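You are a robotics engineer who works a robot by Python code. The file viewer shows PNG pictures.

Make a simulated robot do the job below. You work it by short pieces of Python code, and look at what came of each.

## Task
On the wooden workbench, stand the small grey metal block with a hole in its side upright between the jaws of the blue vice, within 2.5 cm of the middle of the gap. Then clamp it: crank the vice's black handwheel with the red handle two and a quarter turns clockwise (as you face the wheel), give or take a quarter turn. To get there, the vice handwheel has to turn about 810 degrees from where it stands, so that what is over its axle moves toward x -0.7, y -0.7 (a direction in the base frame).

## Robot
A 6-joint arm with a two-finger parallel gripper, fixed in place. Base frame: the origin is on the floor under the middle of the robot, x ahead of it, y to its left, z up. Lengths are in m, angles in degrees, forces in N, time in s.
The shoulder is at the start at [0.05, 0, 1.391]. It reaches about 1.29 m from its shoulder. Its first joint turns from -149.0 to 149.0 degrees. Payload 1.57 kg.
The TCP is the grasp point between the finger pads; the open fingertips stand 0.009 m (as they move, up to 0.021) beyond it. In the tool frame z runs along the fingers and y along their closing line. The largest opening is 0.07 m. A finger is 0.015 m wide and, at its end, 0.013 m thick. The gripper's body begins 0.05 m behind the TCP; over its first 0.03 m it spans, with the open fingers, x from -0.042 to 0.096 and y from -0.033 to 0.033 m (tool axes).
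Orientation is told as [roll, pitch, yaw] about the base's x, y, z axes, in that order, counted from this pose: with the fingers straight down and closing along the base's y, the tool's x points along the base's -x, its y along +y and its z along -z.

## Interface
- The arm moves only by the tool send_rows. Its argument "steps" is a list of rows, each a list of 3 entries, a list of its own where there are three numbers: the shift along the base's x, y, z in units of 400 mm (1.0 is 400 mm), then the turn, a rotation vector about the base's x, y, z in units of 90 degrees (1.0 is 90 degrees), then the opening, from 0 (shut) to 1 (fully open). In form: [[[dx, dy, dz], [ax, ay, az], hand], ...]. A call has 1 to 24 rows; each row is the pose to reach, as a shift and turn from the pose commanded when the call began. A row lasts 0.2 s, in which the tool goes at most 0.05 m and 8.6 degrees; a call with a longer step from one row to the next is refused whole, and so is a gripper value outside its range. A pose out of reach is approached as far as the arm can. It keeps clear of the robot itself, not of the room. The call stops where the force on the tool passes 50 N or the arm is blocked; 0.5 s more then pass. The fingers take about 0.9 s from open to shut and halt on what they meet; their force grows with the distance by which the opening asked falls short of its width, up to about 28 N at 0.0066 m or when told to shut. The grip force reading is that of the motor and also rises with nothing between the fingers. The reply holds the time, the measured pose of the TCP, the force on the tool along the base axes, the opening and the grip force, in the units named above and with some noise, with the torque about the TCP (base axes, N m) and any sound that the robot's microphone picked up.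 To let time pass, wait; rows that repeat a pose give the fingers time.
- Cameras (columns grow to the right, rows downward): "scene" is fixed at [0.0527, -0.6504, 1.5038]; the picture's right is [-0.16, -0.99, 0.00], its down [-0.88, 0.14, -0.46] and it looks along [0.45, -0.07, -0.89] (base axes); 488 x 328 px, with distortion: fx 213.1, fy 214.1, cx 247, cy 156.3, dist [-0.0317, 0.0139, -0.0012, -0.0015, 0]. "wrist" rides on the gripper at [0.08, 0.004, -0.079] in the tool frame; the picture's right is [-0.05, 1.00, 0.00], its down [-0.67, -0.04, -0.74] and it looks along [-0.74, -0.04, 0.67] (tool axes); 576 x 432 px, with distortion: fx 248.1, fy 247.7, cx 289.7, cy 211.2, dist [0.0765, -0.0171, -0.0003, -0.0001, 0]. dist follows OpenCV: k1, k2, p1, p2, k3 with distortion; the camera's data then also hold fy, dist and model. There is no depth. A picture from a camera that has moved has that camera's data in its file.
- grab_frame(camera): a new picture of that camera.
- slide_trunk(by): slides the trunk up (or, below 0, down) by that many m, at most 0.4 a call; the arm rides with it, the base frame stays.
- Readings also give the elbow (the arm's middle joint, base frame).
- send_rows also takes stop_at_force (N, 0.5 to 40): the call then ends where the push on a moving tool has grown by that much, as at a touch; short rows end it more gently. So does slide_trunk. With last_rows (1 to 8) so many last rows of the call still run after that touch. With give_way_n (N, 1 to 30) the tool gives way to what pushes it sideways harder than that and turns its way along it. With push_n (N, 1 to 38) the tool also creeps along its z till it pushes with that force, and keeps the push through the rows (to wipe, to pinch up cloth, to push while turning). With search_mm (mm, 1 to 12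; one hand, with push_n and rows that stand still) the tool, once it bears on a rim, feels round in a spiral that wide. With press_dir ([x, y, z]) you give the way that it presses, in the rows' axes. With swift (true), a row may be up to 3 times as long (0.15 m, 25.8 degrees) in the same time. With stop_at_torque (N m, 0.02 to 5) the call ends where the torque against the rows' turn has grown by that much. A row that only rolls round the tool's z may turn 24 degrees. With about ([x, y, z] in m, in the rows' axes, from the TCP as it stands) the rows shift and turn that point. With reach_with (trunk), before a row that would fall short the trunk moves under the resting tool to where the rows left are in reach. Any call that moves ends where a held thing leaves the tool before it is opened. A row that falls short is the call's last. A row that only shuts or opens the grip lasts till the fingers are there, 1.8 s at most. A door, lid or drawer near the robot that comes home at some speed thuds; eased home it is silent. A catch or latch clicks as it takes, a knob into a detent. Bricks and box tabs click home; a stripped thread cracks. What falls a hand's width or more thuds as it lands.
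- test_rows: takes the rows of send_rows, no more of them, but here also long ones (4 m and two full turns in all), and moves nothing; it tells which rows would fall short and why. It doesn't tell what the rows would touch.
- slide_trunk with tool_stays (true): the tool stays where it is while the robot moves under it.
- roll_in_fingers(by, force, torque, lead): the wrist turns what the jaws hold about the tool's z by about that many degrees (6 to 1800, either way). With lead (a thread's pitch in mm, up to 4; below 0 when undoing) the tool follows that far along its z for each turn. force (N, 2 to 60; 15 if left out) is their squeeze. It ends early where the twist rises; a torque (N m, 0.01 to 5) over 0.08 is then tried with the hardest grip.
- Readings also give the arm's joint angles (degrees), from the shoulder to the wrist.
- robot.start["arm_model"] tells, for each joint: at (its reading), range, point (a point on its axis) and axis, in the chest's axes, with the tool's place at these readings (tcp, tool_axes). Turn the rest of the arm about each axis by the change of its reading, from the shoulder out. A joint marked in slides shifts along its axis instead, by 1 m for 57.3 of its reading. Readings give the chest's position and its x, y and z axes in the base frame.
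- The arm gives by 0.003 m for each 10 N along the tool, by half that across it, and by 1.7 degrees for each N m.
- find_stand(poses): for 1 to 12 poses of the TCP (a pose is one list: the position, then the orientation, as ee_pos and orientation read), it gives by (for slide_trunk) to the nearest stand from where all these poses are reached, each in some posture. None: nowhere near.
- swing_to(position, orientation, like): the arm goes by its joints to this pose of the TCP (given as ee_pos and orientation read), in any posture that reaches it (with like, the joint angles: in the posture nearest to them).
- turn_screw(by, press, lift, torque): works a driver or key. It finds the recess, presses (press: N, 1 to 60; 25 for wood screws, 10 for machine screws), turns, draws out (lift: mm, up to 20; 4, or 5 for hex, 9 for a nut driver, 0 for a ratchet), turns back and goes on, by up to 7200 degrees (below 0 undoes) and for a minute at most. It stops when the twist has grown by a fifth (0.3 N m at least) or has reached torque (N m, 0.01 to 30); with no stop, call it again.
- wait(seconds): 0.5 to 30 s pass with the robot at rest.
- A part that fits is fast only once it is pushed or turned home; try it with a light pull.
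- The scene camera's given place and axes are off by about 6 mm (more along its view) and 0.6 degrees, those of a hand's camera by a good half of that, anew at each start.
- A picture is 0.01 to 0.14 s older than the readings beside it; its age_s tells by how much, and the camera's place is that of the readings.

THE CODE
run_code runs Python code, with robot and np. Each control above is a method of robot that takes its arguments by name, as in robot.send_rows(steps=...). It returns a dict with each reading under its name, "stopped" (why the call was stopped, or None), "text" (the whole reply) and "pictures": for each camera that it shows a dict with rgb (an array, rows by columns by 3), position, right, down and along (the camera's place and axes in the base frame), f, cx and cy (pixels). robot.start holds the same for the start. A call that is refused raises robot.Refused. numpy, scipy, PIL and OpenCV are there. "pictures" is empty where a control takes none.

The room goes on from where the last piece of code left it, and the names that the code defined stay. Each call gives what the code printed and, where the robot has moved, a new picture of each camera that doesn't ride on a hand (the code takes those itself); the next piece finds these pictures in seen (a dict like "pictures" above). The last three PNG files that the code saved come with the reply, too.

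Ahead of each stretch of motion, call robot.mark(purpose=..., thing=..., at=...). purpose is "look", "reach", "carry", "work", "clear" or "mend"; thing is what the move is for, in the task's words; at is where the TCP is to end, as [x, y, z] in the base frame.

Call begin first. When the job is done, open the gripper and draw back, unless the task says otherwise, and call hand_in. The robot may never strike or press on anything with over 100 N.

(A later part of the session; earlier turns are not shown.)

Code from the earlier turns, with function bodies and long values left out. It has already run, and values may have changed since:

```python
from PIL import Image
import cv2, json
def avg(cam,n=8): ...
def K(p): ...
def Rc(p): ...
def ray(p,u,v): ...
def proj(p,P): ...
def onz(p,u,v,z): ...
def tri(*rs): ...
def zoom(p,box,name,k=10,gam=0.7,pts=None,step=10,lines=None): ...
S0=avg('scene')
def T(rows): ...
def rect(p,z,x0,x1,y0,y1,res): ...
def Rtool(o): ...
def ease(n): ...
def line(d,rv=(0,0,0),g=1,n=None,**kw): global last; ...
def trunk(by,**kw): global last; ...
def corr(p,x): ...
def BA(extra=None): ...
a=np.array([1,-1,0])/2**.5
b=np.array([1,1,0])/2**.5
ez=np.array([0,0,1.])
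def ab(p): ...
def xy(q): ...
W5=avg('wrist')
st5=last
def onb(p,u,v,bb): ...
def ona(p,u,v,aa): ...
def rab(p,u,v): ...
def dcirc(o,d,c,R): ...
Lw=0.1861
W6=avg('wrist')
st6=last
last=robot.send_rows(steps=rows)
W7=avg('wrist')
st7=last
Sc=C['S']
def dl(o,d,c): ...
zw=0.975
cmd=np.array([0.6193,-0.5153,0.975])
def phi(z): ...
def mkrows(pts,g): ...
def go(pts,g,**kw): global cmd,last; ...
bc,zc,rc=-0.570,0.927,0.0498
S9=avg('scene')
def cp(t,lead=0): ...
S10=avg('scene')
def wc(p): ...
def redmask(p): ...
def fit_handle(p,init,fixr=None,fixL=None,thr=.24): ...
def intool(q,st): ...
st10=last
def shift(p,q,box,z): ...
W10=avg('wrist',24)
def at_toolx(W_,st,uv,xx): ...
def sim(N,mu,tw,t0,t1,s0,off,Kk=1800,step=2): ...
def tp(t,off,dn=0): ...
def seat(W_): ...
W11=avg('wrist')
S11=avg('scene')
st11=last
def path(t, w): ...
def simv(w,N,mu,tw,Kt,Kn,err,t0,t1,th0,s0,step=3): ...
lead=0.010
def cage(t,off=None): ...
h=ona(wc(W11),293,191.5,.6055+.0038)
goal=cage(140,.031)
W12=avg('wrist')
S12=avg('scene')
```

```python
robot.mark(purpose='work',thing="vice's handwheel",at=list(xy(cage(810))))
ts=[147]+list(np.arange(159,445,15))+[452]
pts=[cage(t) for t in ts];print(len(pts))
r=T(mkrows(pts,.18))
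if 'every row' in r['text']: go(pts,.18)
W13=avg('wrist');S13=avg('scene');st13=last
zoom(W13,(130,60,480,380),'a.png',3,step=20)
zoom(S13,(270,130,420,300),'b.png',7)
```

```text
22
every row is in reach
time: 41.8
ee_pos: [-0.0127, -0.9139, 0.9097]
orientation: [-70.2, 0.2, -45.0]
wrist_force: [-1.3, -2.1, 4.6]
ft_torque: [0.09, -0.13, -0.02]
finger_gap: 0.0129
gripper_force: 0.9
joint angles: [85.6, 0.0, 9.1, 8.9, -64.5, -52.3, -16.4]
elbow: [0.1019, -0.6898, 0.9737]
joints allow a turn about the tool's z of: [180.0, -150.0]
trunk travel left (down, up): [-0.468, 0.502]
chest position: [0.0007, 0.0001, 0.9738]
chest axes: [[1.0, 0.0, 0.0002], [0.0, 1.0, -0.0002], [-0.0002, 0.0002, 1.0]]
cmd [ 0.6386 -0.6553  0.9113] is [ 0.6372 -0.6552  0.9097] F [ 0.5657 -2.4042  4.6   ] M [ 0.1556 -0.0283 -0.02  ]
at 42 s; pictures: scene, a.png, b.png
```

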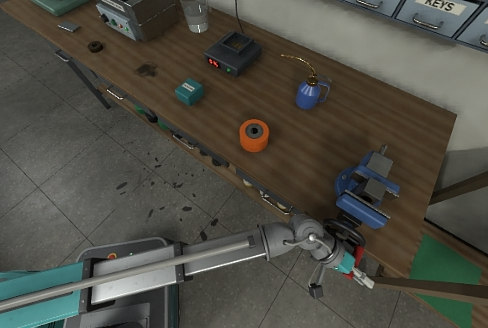

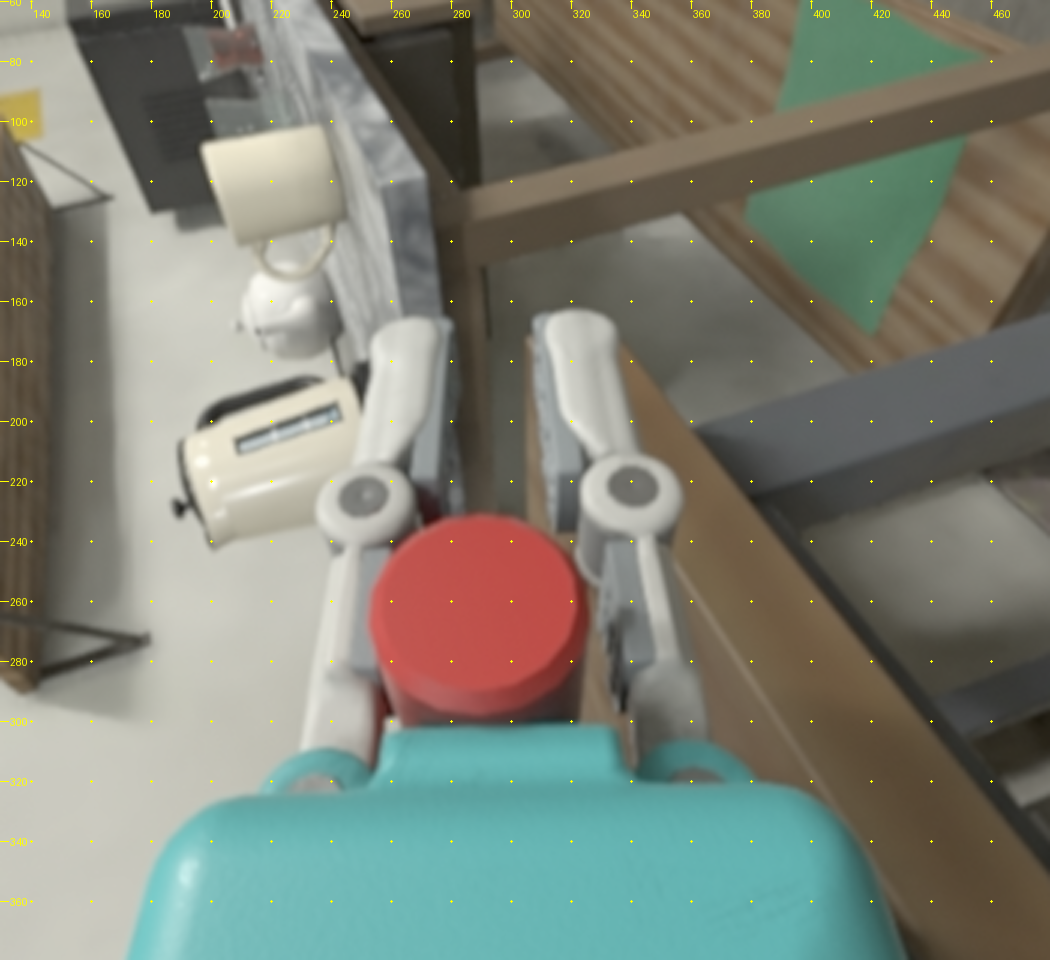

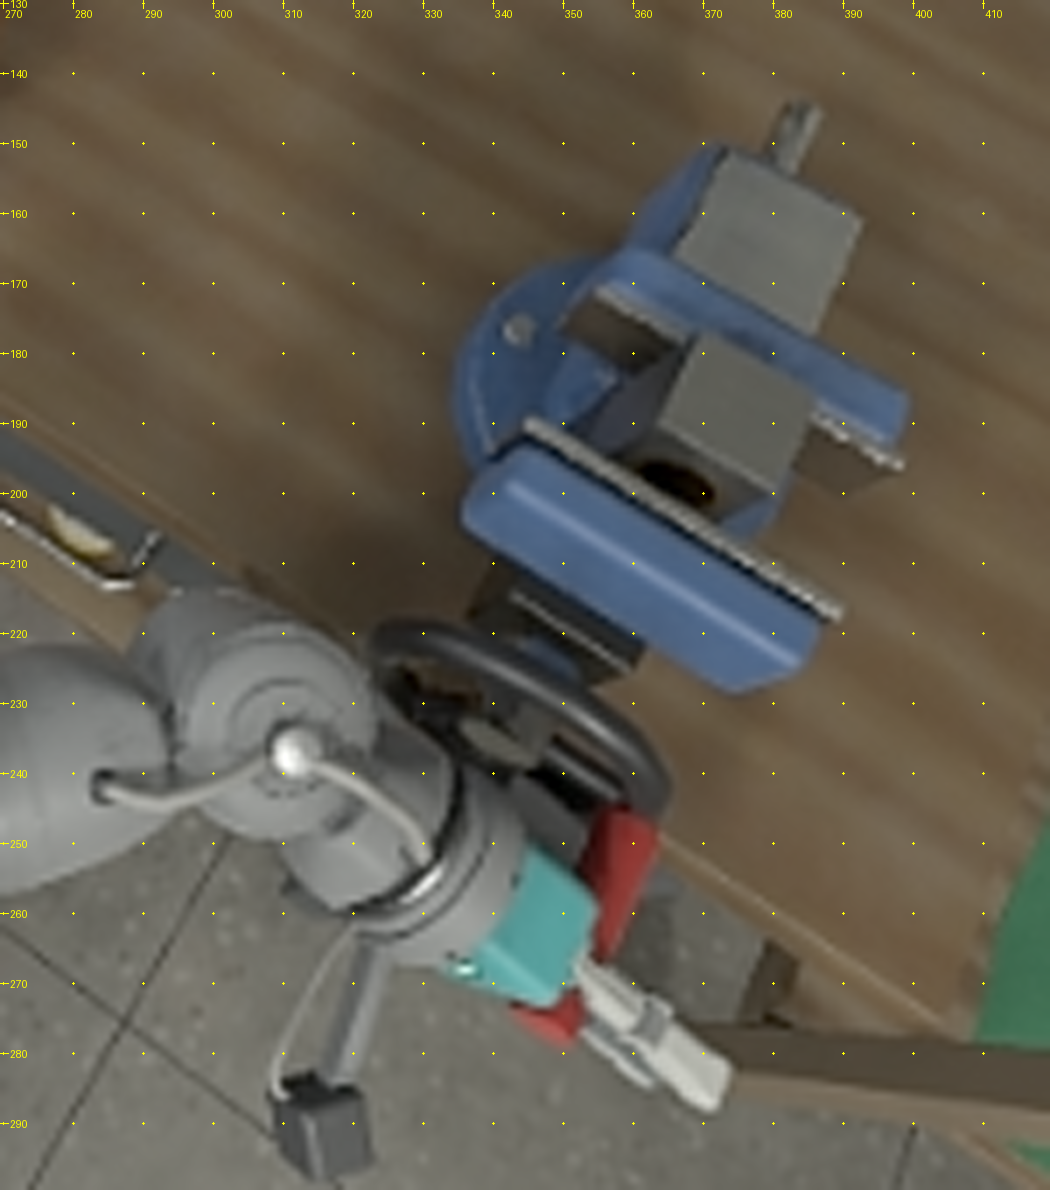

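```python
def shift(p,q,box,z,init=(0,0)):
    x0,y0,x1,y1=box;A_=p['rgb'].mean(2).astype(np.float32);B_=q['rgb'].mean(2).astype(np.float32)
    Mx=np.array([[1,0,x0+init[0]],[0,1,y0+init[1]]],np.float32);_,Mx=cv2.findTransformECC(A_[y0:y1,x0:x1],B_,Mx,cv2.MOTION_TRANSLATION,(3,200,1e-6),None,3)
    u,v=(x0+x1)/2,(y0+y1)/2;return ab(onz(Sc,u+Mx[0,2]-x0,v+Mx[1,2]-y0,z)-onz(Sc,u,v,z))
print('jaw',shift(S9,S13,(366,214,392,236),1.0,(2,-4)),'block',shift(S9,S13,(362,190,380,206),1.015,(2,-4)))
h=ona(wc(W13),288.5,261,.6055+.0125);print(h,np.degrees(np.arctan2(bc-h[1],h[2]-.9272)))
for uv in [(363.5,190),(381.7,200.4),(368.8,177),(387,187)]: print(ab(onz(Sc,*uv,1.016)))
zoom(S13,(330,160,410,235),'b.png',14,step=5)
```

```text
jaw [0.014  0.0009 0.    ] block [ 0.0128 -0.0005  0.    ]
[ 0.618  -0.6179  0.9277] 89.39545000220838
[ 0.7902 -0.547   1.016 ]
[ 0.7912 -0.5916  1.016 ]
[ 0.8293 -0.5451  1.016 ]
[ 0.8304 -0.5906  1.016 ]
at 42 s; pictures: b.png
```

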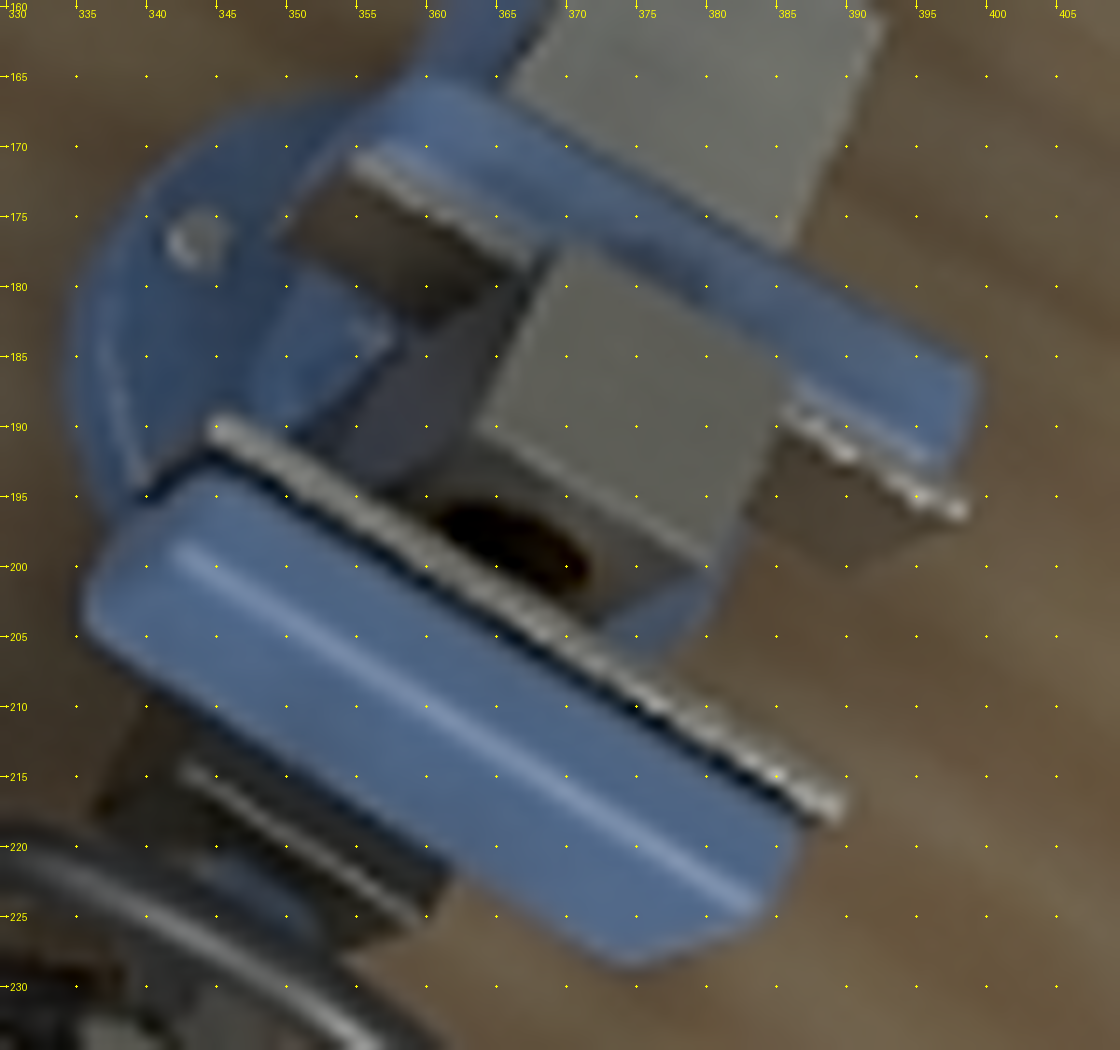

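```python
lead=0.0108
ts=[460]+list(np.arange(473,730,15))+[738]
pts=[cage(t) for t in ts];print(len(pts))
r=T(mkrows(pts,.18))
if 'every row' in r['text']: go(pts,.18)
W14=avg('wrist');S14=avg('scene');st14=last
zoom(W14,(130,60,480,380),'a.png',3,step=20)
zoom(S14,(330,160,410,235),'b.png',14,step=5)
print('jaw',shift(S9,S14,(366,214,392,236),1.0,(3.3,-7.5)),'block',shift(S9,S14,(364,183,384,202),1.015,(2,-4)))
```

```text
20
every row is in reach
time: 46.3
ee_pos: [0.0178, -0.8973, 0.9719]
orientation: [-89.3, 0.2, -45.1]
wrist_force: [3.6, 3.6, 1.2]
ft_torque: [-0.02, -0.07, 0.0]
finger_gap: 0.0125
gripper_force: 0.1
joint angles: [82.6, 0.0, 8.5, 8.3, -89.1, -52.4, -0.7]
elbow: [0.136, -0.666, 0.9702]
joints allow a turn about the tool's z of: [170.0, -170.0]
trunk travel left (down, up): [-0.468, 0.502]
chest position: [0.0011, -0.0004, 0.9741]
chest axes: [[1.0, 0.0, -0.0002], [0.0, 1.0, -0.0002], [0.0002, 0.0002, 1.0]]
cmd [ 0.6481 -0.6234  0.9729] is [ 0.6471 -0.6219  0.9719] F [0.     5.0912 1.2   ] M [ 0.0354 -0.0636  0.    ]
jaw [ 0.0234 -0.      0.    ] block [ 0.0072 -0.0003  0.    ]
at 46 s; pictures: scene, a.png, b.png
```

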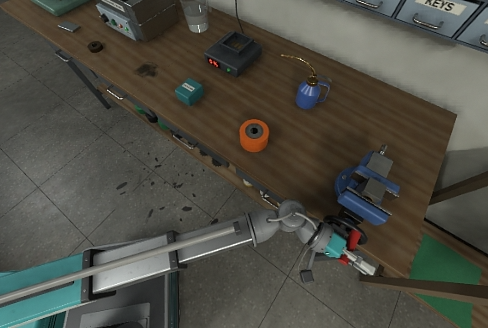

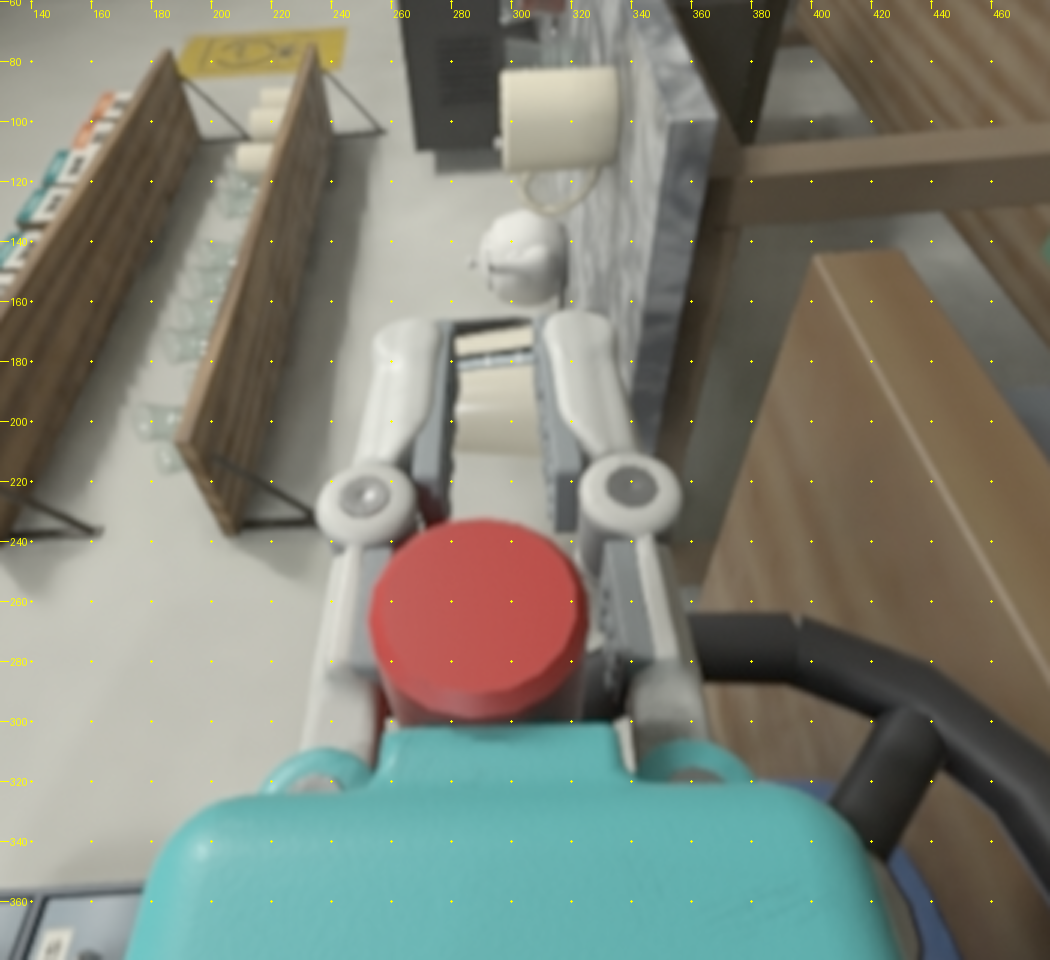

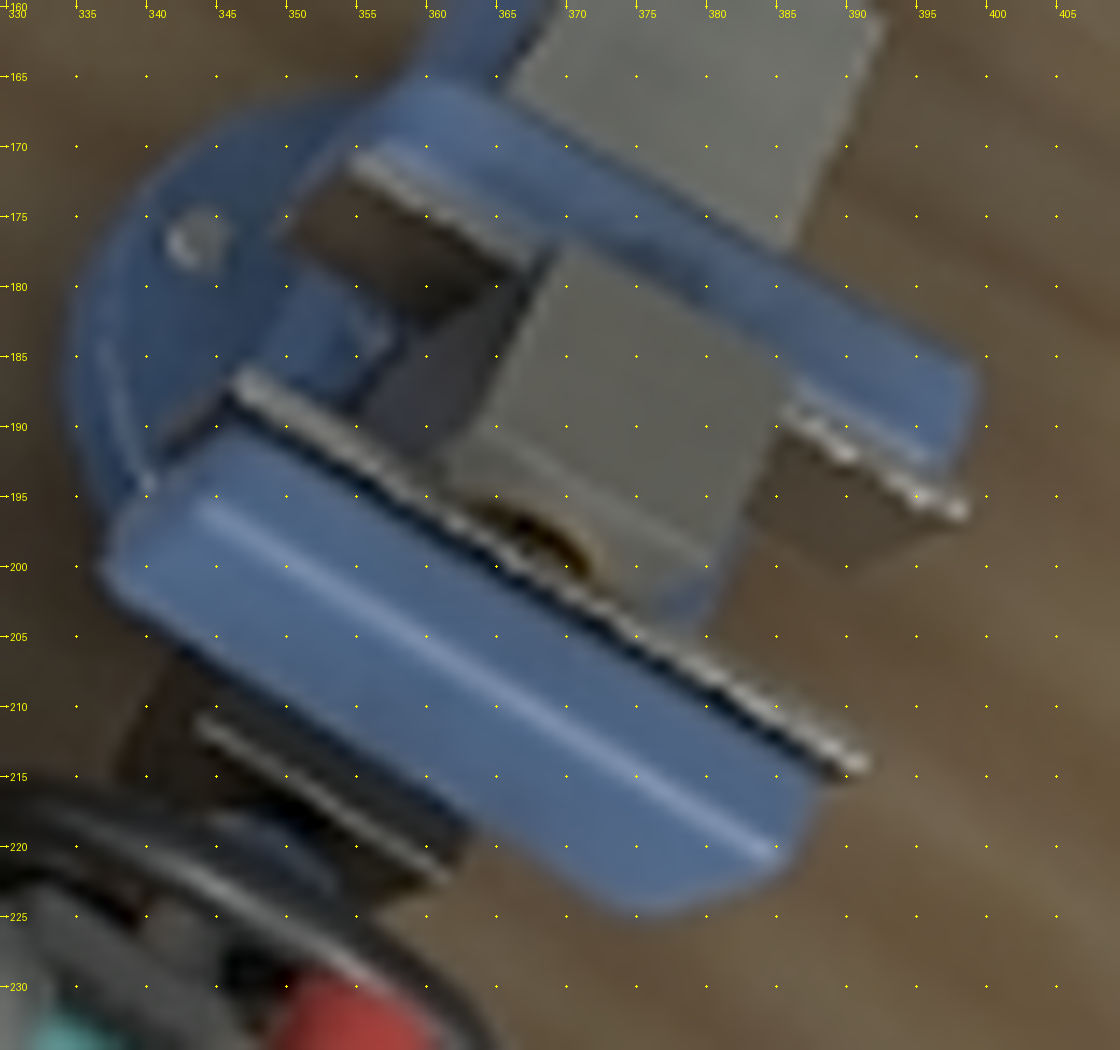

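```python
ts=list(np.arange(746,851,8))
go([cage(t) for t in ts],.18,stop_at_force=12)
W15=avg('wrist');S15=avg('scene');st15=last
zoom(W15,(130,60,480,380),'a.png',3,step=20)
zoom(S15,(330,160,410,235),'b.png',14,step=5)
print('jaw',shift(S9,S15,(366,214,392,236),1.0,(3.7,-8.5)))
```

```text
time: 51.5
ee_pos: [0.0102, -0.9113, 0.8729]
orientation: [-58.0, -0.1, -44.9]
wrist_force: [0.6, -0.8, 0.1]
ft_torque: [-0.02, -0.01, 0.01]
finger_gap: 0.0125
gripper_force: 0.7
joint angles: [84.9, 0.0, 9.3, 9.1, -50.8, -57.0, -23.9]
elbow: [0.1115, -0.7007, 0.9765]
joints allow a turn about the tool's z of: [190.0, -140.0]
trunk travel left (down, up): [-0.468, 0.502]
chest position: [0.0009, -0.0007, 0.9736]
chest axes: [[1.0, 0.0, 0.0001], [0.0, 1.0, 0.0001], [-0.0001, -0.0001, 1.0]]
cmd [ 0.6515 -0.6366  0.8761] is [ 0.6516 -0.6372  0.8729] F [ 0.9899 -0.1414  0.1   ] M [-0.0071 -0.0212  0.01  ]
jaw [ 0.0252 -0.0003  0.    ]
at 51 s; pictures: scene, a.png, b.png
```

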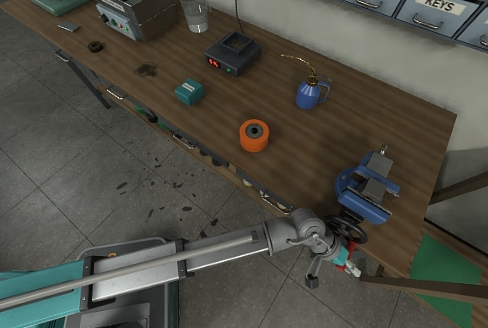

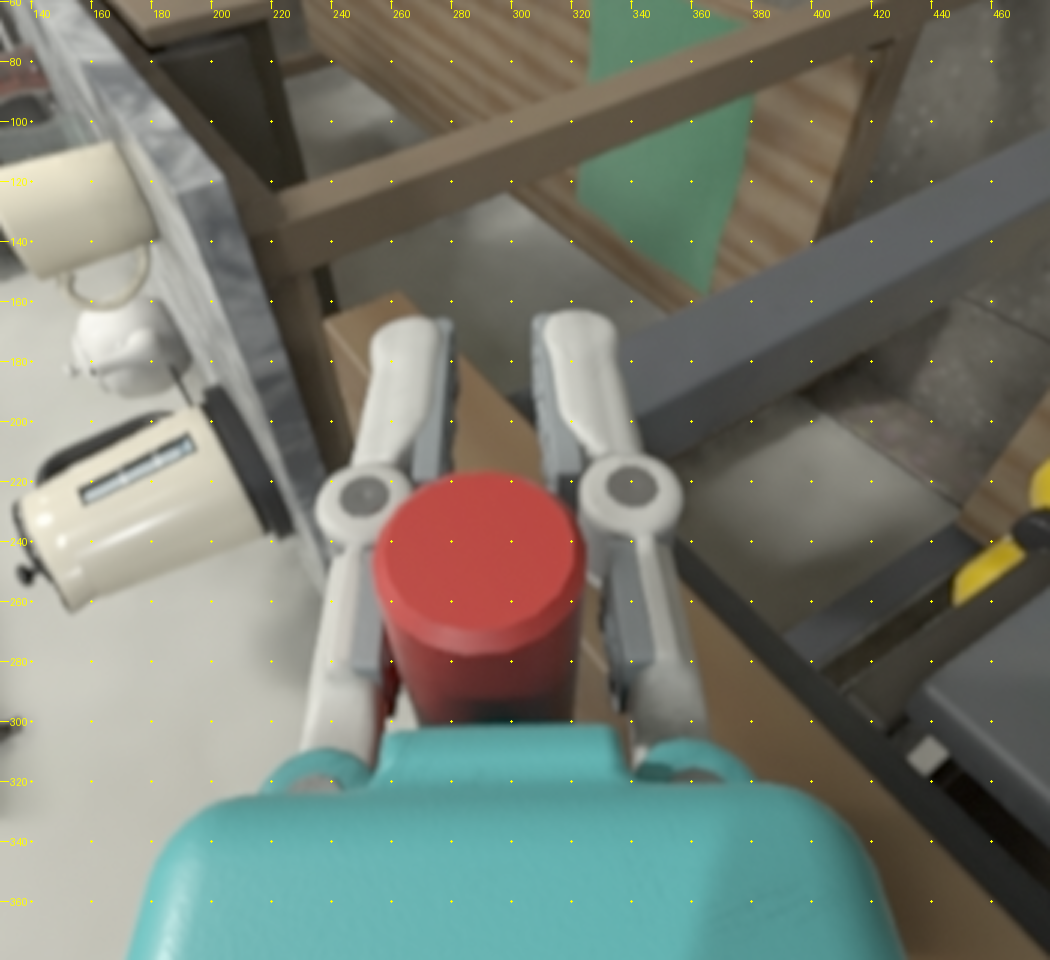

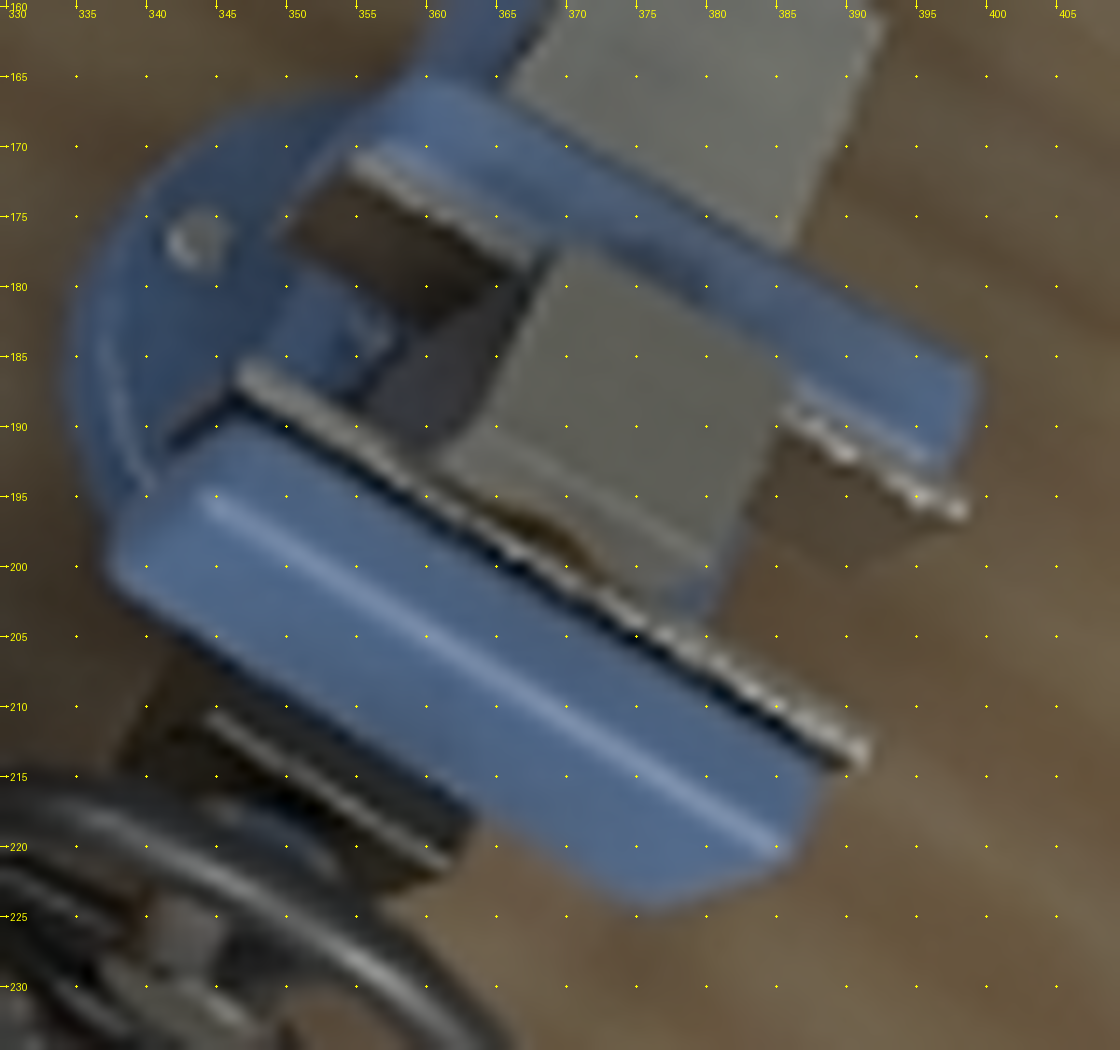

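```python
def prof(S_,z,b0,b1,a0_,a1_):
    A_,B_=np.meshgrid(np.arange(a0_,a1_,.0001),np.linspace(b0,b1,120),indexing='ij')
    Q=A_.reshape(-1,1)*a+B_.reshape(-1,1)*b+z*ez;uv=proj(Sc,Q).reshape(*A_.shape,2).astype(np.float32)
    return A_[:,0],cv2.remap(S_['rgb'].astype(np.float32),uv[...,0],uv[...,1],cv2.INTER_CUBIC).mean(1)
for nm,S_ in (('0',S9),('90',S10),('139',S11),('449',S13),('735',S14),('850',S15)):
    aa,p=prof(S_,1.001,-.615,-.525,.735,.80);g=p.mean(1)
    i=np.argmax(np.gradient(p[:,0]));j=np.argmin(g[i-50:i])+i-50
    k=np.argmin(np.gradient(p[:,2])[i-80:i])+i-80
    print(nm,'groove',round(aa[j],4),'plate back edge',round(aa[i],4),'blue edge',round(aa[k],4))
aa,p=prof(S15,1.001,-.535,-.515,.775,.85);g=np.gradient(p[:,0])
from scipy.signal import find_peaks
print('edges',[(round(aa[i],4),round(g[i],2)) for i in find_peaks(np.abs(g),height=.4)[0]])
aa,p=prof(S15,1.001,-.625,-.603,.775,.85);g=np.gradient(p[:,2])
print('edges',[(round(aa[i],4),round(g[i],2)) for i in find_peaks(np.abs(g),height=.4)[0]])
aa,p=prof(S13,1.016,-.585,-.552,.78,.84);g=np.gradient(p[:,0])
print('block edges',[(round(aa[i],4),round(g[i],2)) for i in find_peaks(np.abs(g),height=.3)[0]])
for W_,uv,aa_ in ((W14,(288.5,262.5),.6285),(W15,(289,243.5),.6305)):
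    h=ona(wc(W_),*uv,aa_);print(h,720+np.degrees(np.arctan2(bc-h[1],h[2]-.9272)))
```

```text
0 groove 0.7537 plate back edge 0.7557 blue edge 0.7515
90 groove 0.7558 plate back edge 0.7574 blue edge 0.754
139 groove 0.7574 plate back edge 0.7593 blue edge 0.7557
449 groove 0.7678 plate back edge 0.7699 blue edge 0.7658
735 groove 0.7774 plate back edge 0.7791 blue edge 0.7758
850 groove 0.7792 plate back edge 0.7815 blue edge 0.7774
edges [(np.float64(0.777), np.float32(-1.21)), (np.float64(0.7773), np.float32(-1.22)), (np.float64(0.7775), np.float32(-1.21)), (np.float64(0.7812), np.float32(2.41)), (np.float64(0.7815), np.float32(2.44)), (np.float64(0.7818), np.float32(2.43)), (np.float64(0.7878), np.float32(-1.42)), (np.float64(0.7883), np.float32(-1.42)), (np.float64(0.8313), np.float32(1.61)), (np.float64(0.8315), np.float32(1.68)), (np.float64(0.8319), np.float32(1.73)), (np.float64(0.8321), np.float32(1.74)), (np.float64(0.8356), np.float32(-0.5)), (np.float64(0.8359), np.float32(-0.51)), (np.float64(0.8417), np.float32(-0.57)), (np.float64(0.842), np.float32(-0.58)), (np.float64(0.8423), np.float32(-0.59))]
edges [(np.float64(0.777), np.float32(-1.96)), (np.float64(0.7773), np.float32(-2.05)), (np.float64(0.7776), np.float32(-2.04)), (np.float64(0.781), np.float32(3.58)), (np.float64(0.7813), np.float32(3.63)), (np.float64(0.7843), np.float32(-1.96)), (np.float64(0.7846), np.float32(-1.96)), (np.float64(0.787), np.float32(-0.63)), (np.float64(0.7881), np.float32(-0.74)), (np.float64(0.7885), np.float32(-0.75)), (np.float64(0.8312), np.float32(2.36)), (np.float64(0.8347), np.float32(-1.02)), (np.float64(0.8382), np.float32(0.86)), (np.float64(0.8384), np.float32(0.87)), (np.float64(0.8421), np.float32(-0.4)), (np.float64(0.8423), np.float32(-0.4))]
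block edges [(np.float64(0.7806), np.float32(0.57)), (np.float64(0.7809), np.float32(0.57)), (np.float64(0.7811), np.float32(0.56)), (np.float64(0.7893), np.float32(1.39)), (np.float64(0.793), np.float32(-0.62)), (np.float64(0.8323), np.float32(-0.65)), (np.float64(0.8329), np.float32(-0.68))]
[ 0.6285 -0.5811  0.9765] 732.6269332311242
[ 0.6305 -0.607   0.8959] 850.2486450915563
at 51 s; pictures: none, as the robot has not moved
```

```python
pts=[cmd.copy()];gs=[.6]
for s in ease(7):
    off=.029-.159*s;p=cage(850,off);p[0]-=0.04*np.clip((-off-.01)/.12,0,1)**1.5
    pts.append(p);gs.append(min(1,.6+.8*s))
r=T(mkrows(pts,gs))
robot.mark(purpose='clear',thing="vice's handwheel",at=list(xy(pts[-1])))
if 'every row' in r['text']: go(pts,gs)
W16=avg('wrist');S16=avg('scene')
zoom(W16,(0,0,576,432),'a.png',2,step=50)
zoom(S16,(270,130,420,300),'b.png',7)
Image.fromarray(np.clip(np.abs(S16['rgb']-S0['rgb'])*4,0,255).astype(np.uint8)).resize((976,656)).save('c.png')
aa,p=prof(S16,1.001,-.615,-.525,.735,.80);print('plate back edge',aa[np.argmax(np.gradient(p[:,0]))])
```

```text
every row is in reach
time: 54.0
ee_pos: [0.0906, -0.7741, 0.9257]
orientation: [-75.0, -0.3, -45.3]
wrist_force: [-0.4, -0.2, -0.3]
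ft_torque: [0.0, 0.01, -0.03]
finger_gap: 0.0697
gripper_force: 0.0
joint angles: [75.4, 0.0, 5.5, 5.3, -72.9, -61.0, -8.3]
elbow: [0.1924, -0.5506, 0.9747]
joints allow a turn about the tool's z of: [180.0, -160.0]
trunk travel left (down, up): [-0.468, 0.502]
chest position: [-0.0013, 0.0002, 0.9751]
chest axes: [[1.0, 0.0, 0.0001], [0.0, 1.0, 0.0001], [-0.0001, -0.0001, 1.0]]
cmd [ 0.6115 -0.4825  0.9273] is [ 0.6114 -0.4833  0.9257] F [-0.1414 -0.4243 -0.3   ] M [-0.0071  0.0071 -0.03  ]
plate back edge 0.7814999999999949
at 54 s; pictures: scene, a.png, b.png, c.png
```

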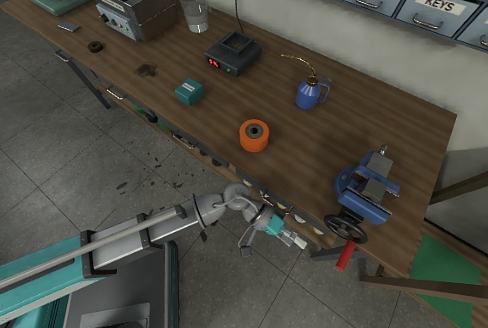

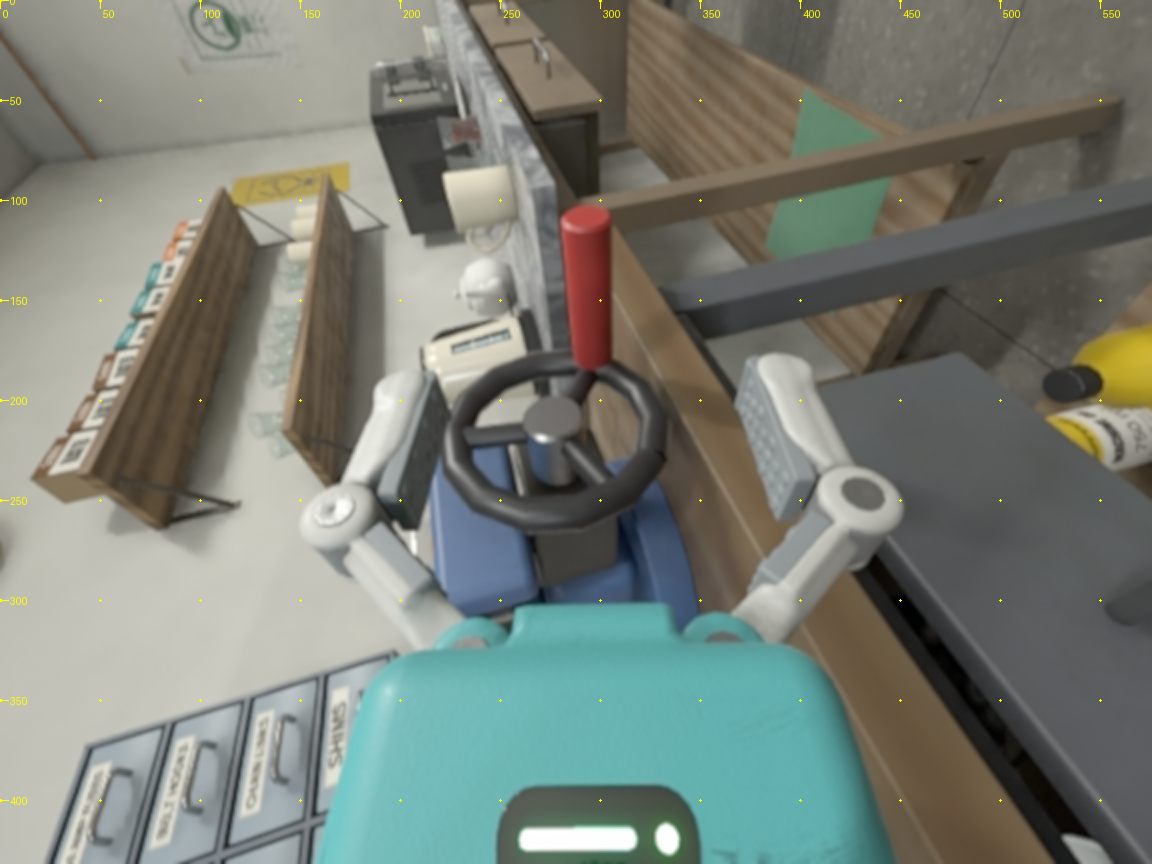

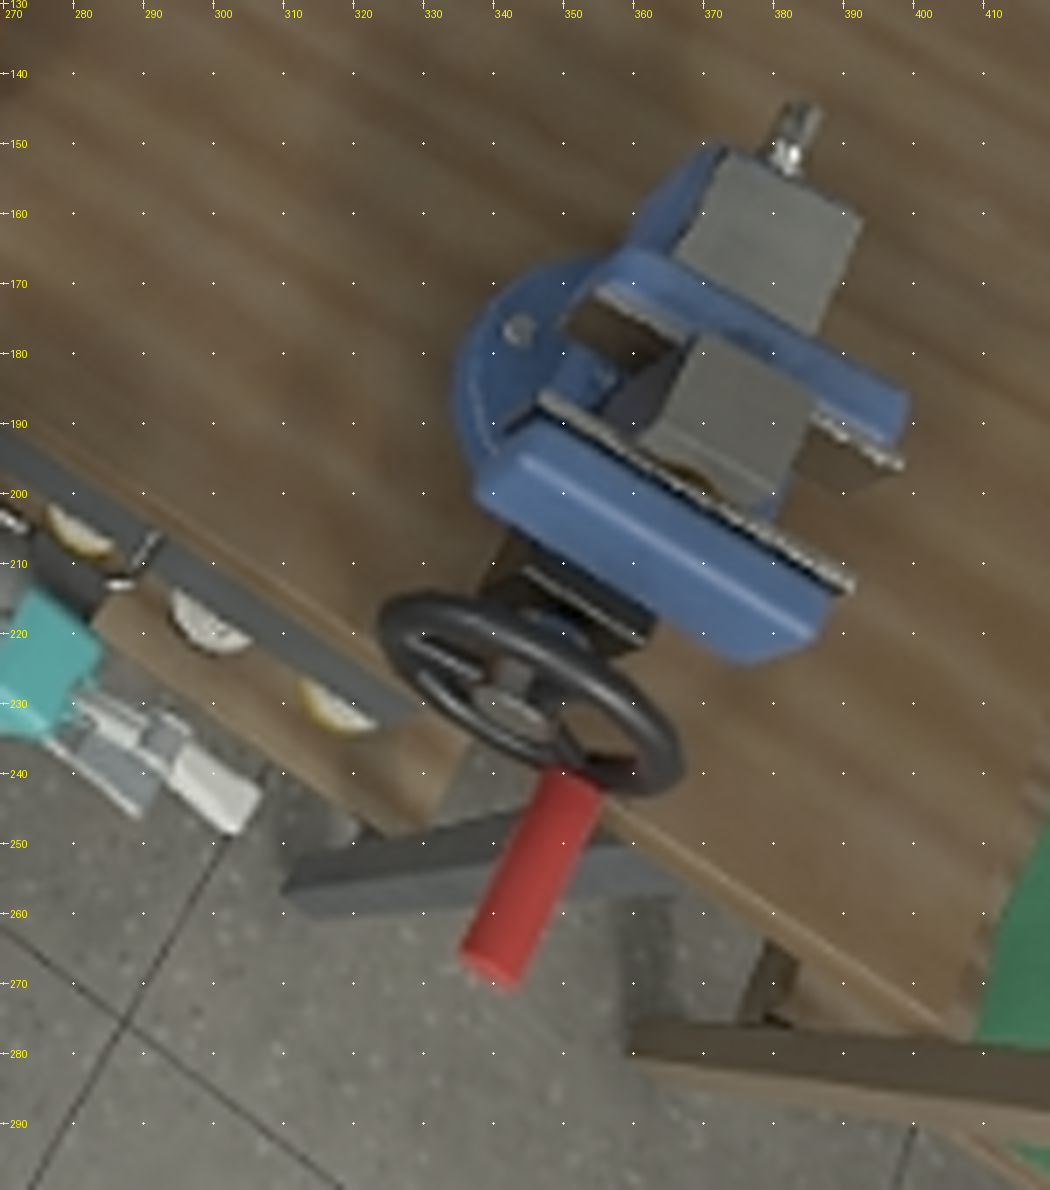

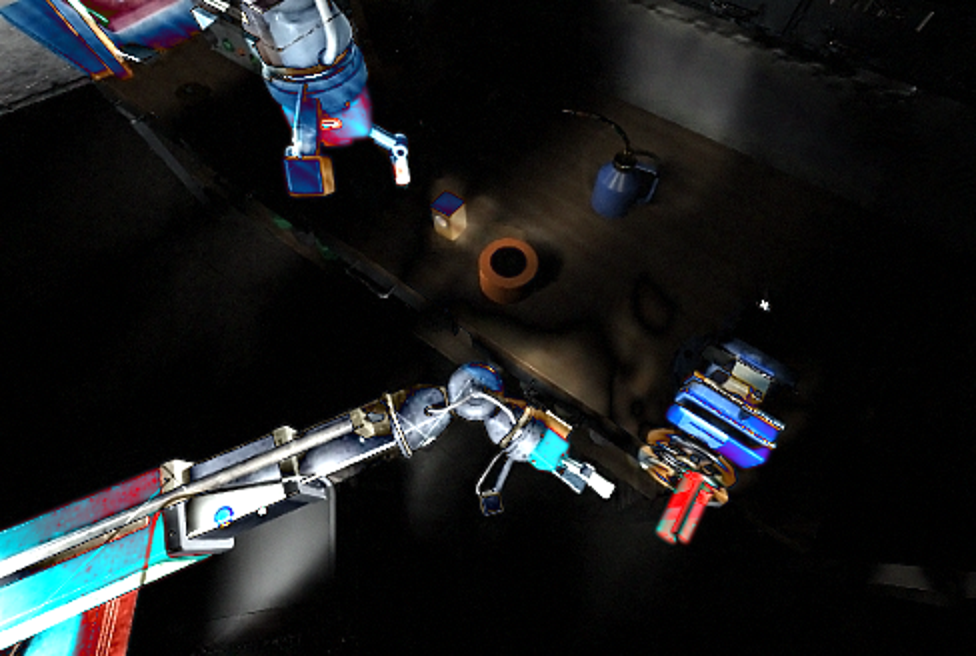

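Request:
hand_in()

```text
Handed in.
```

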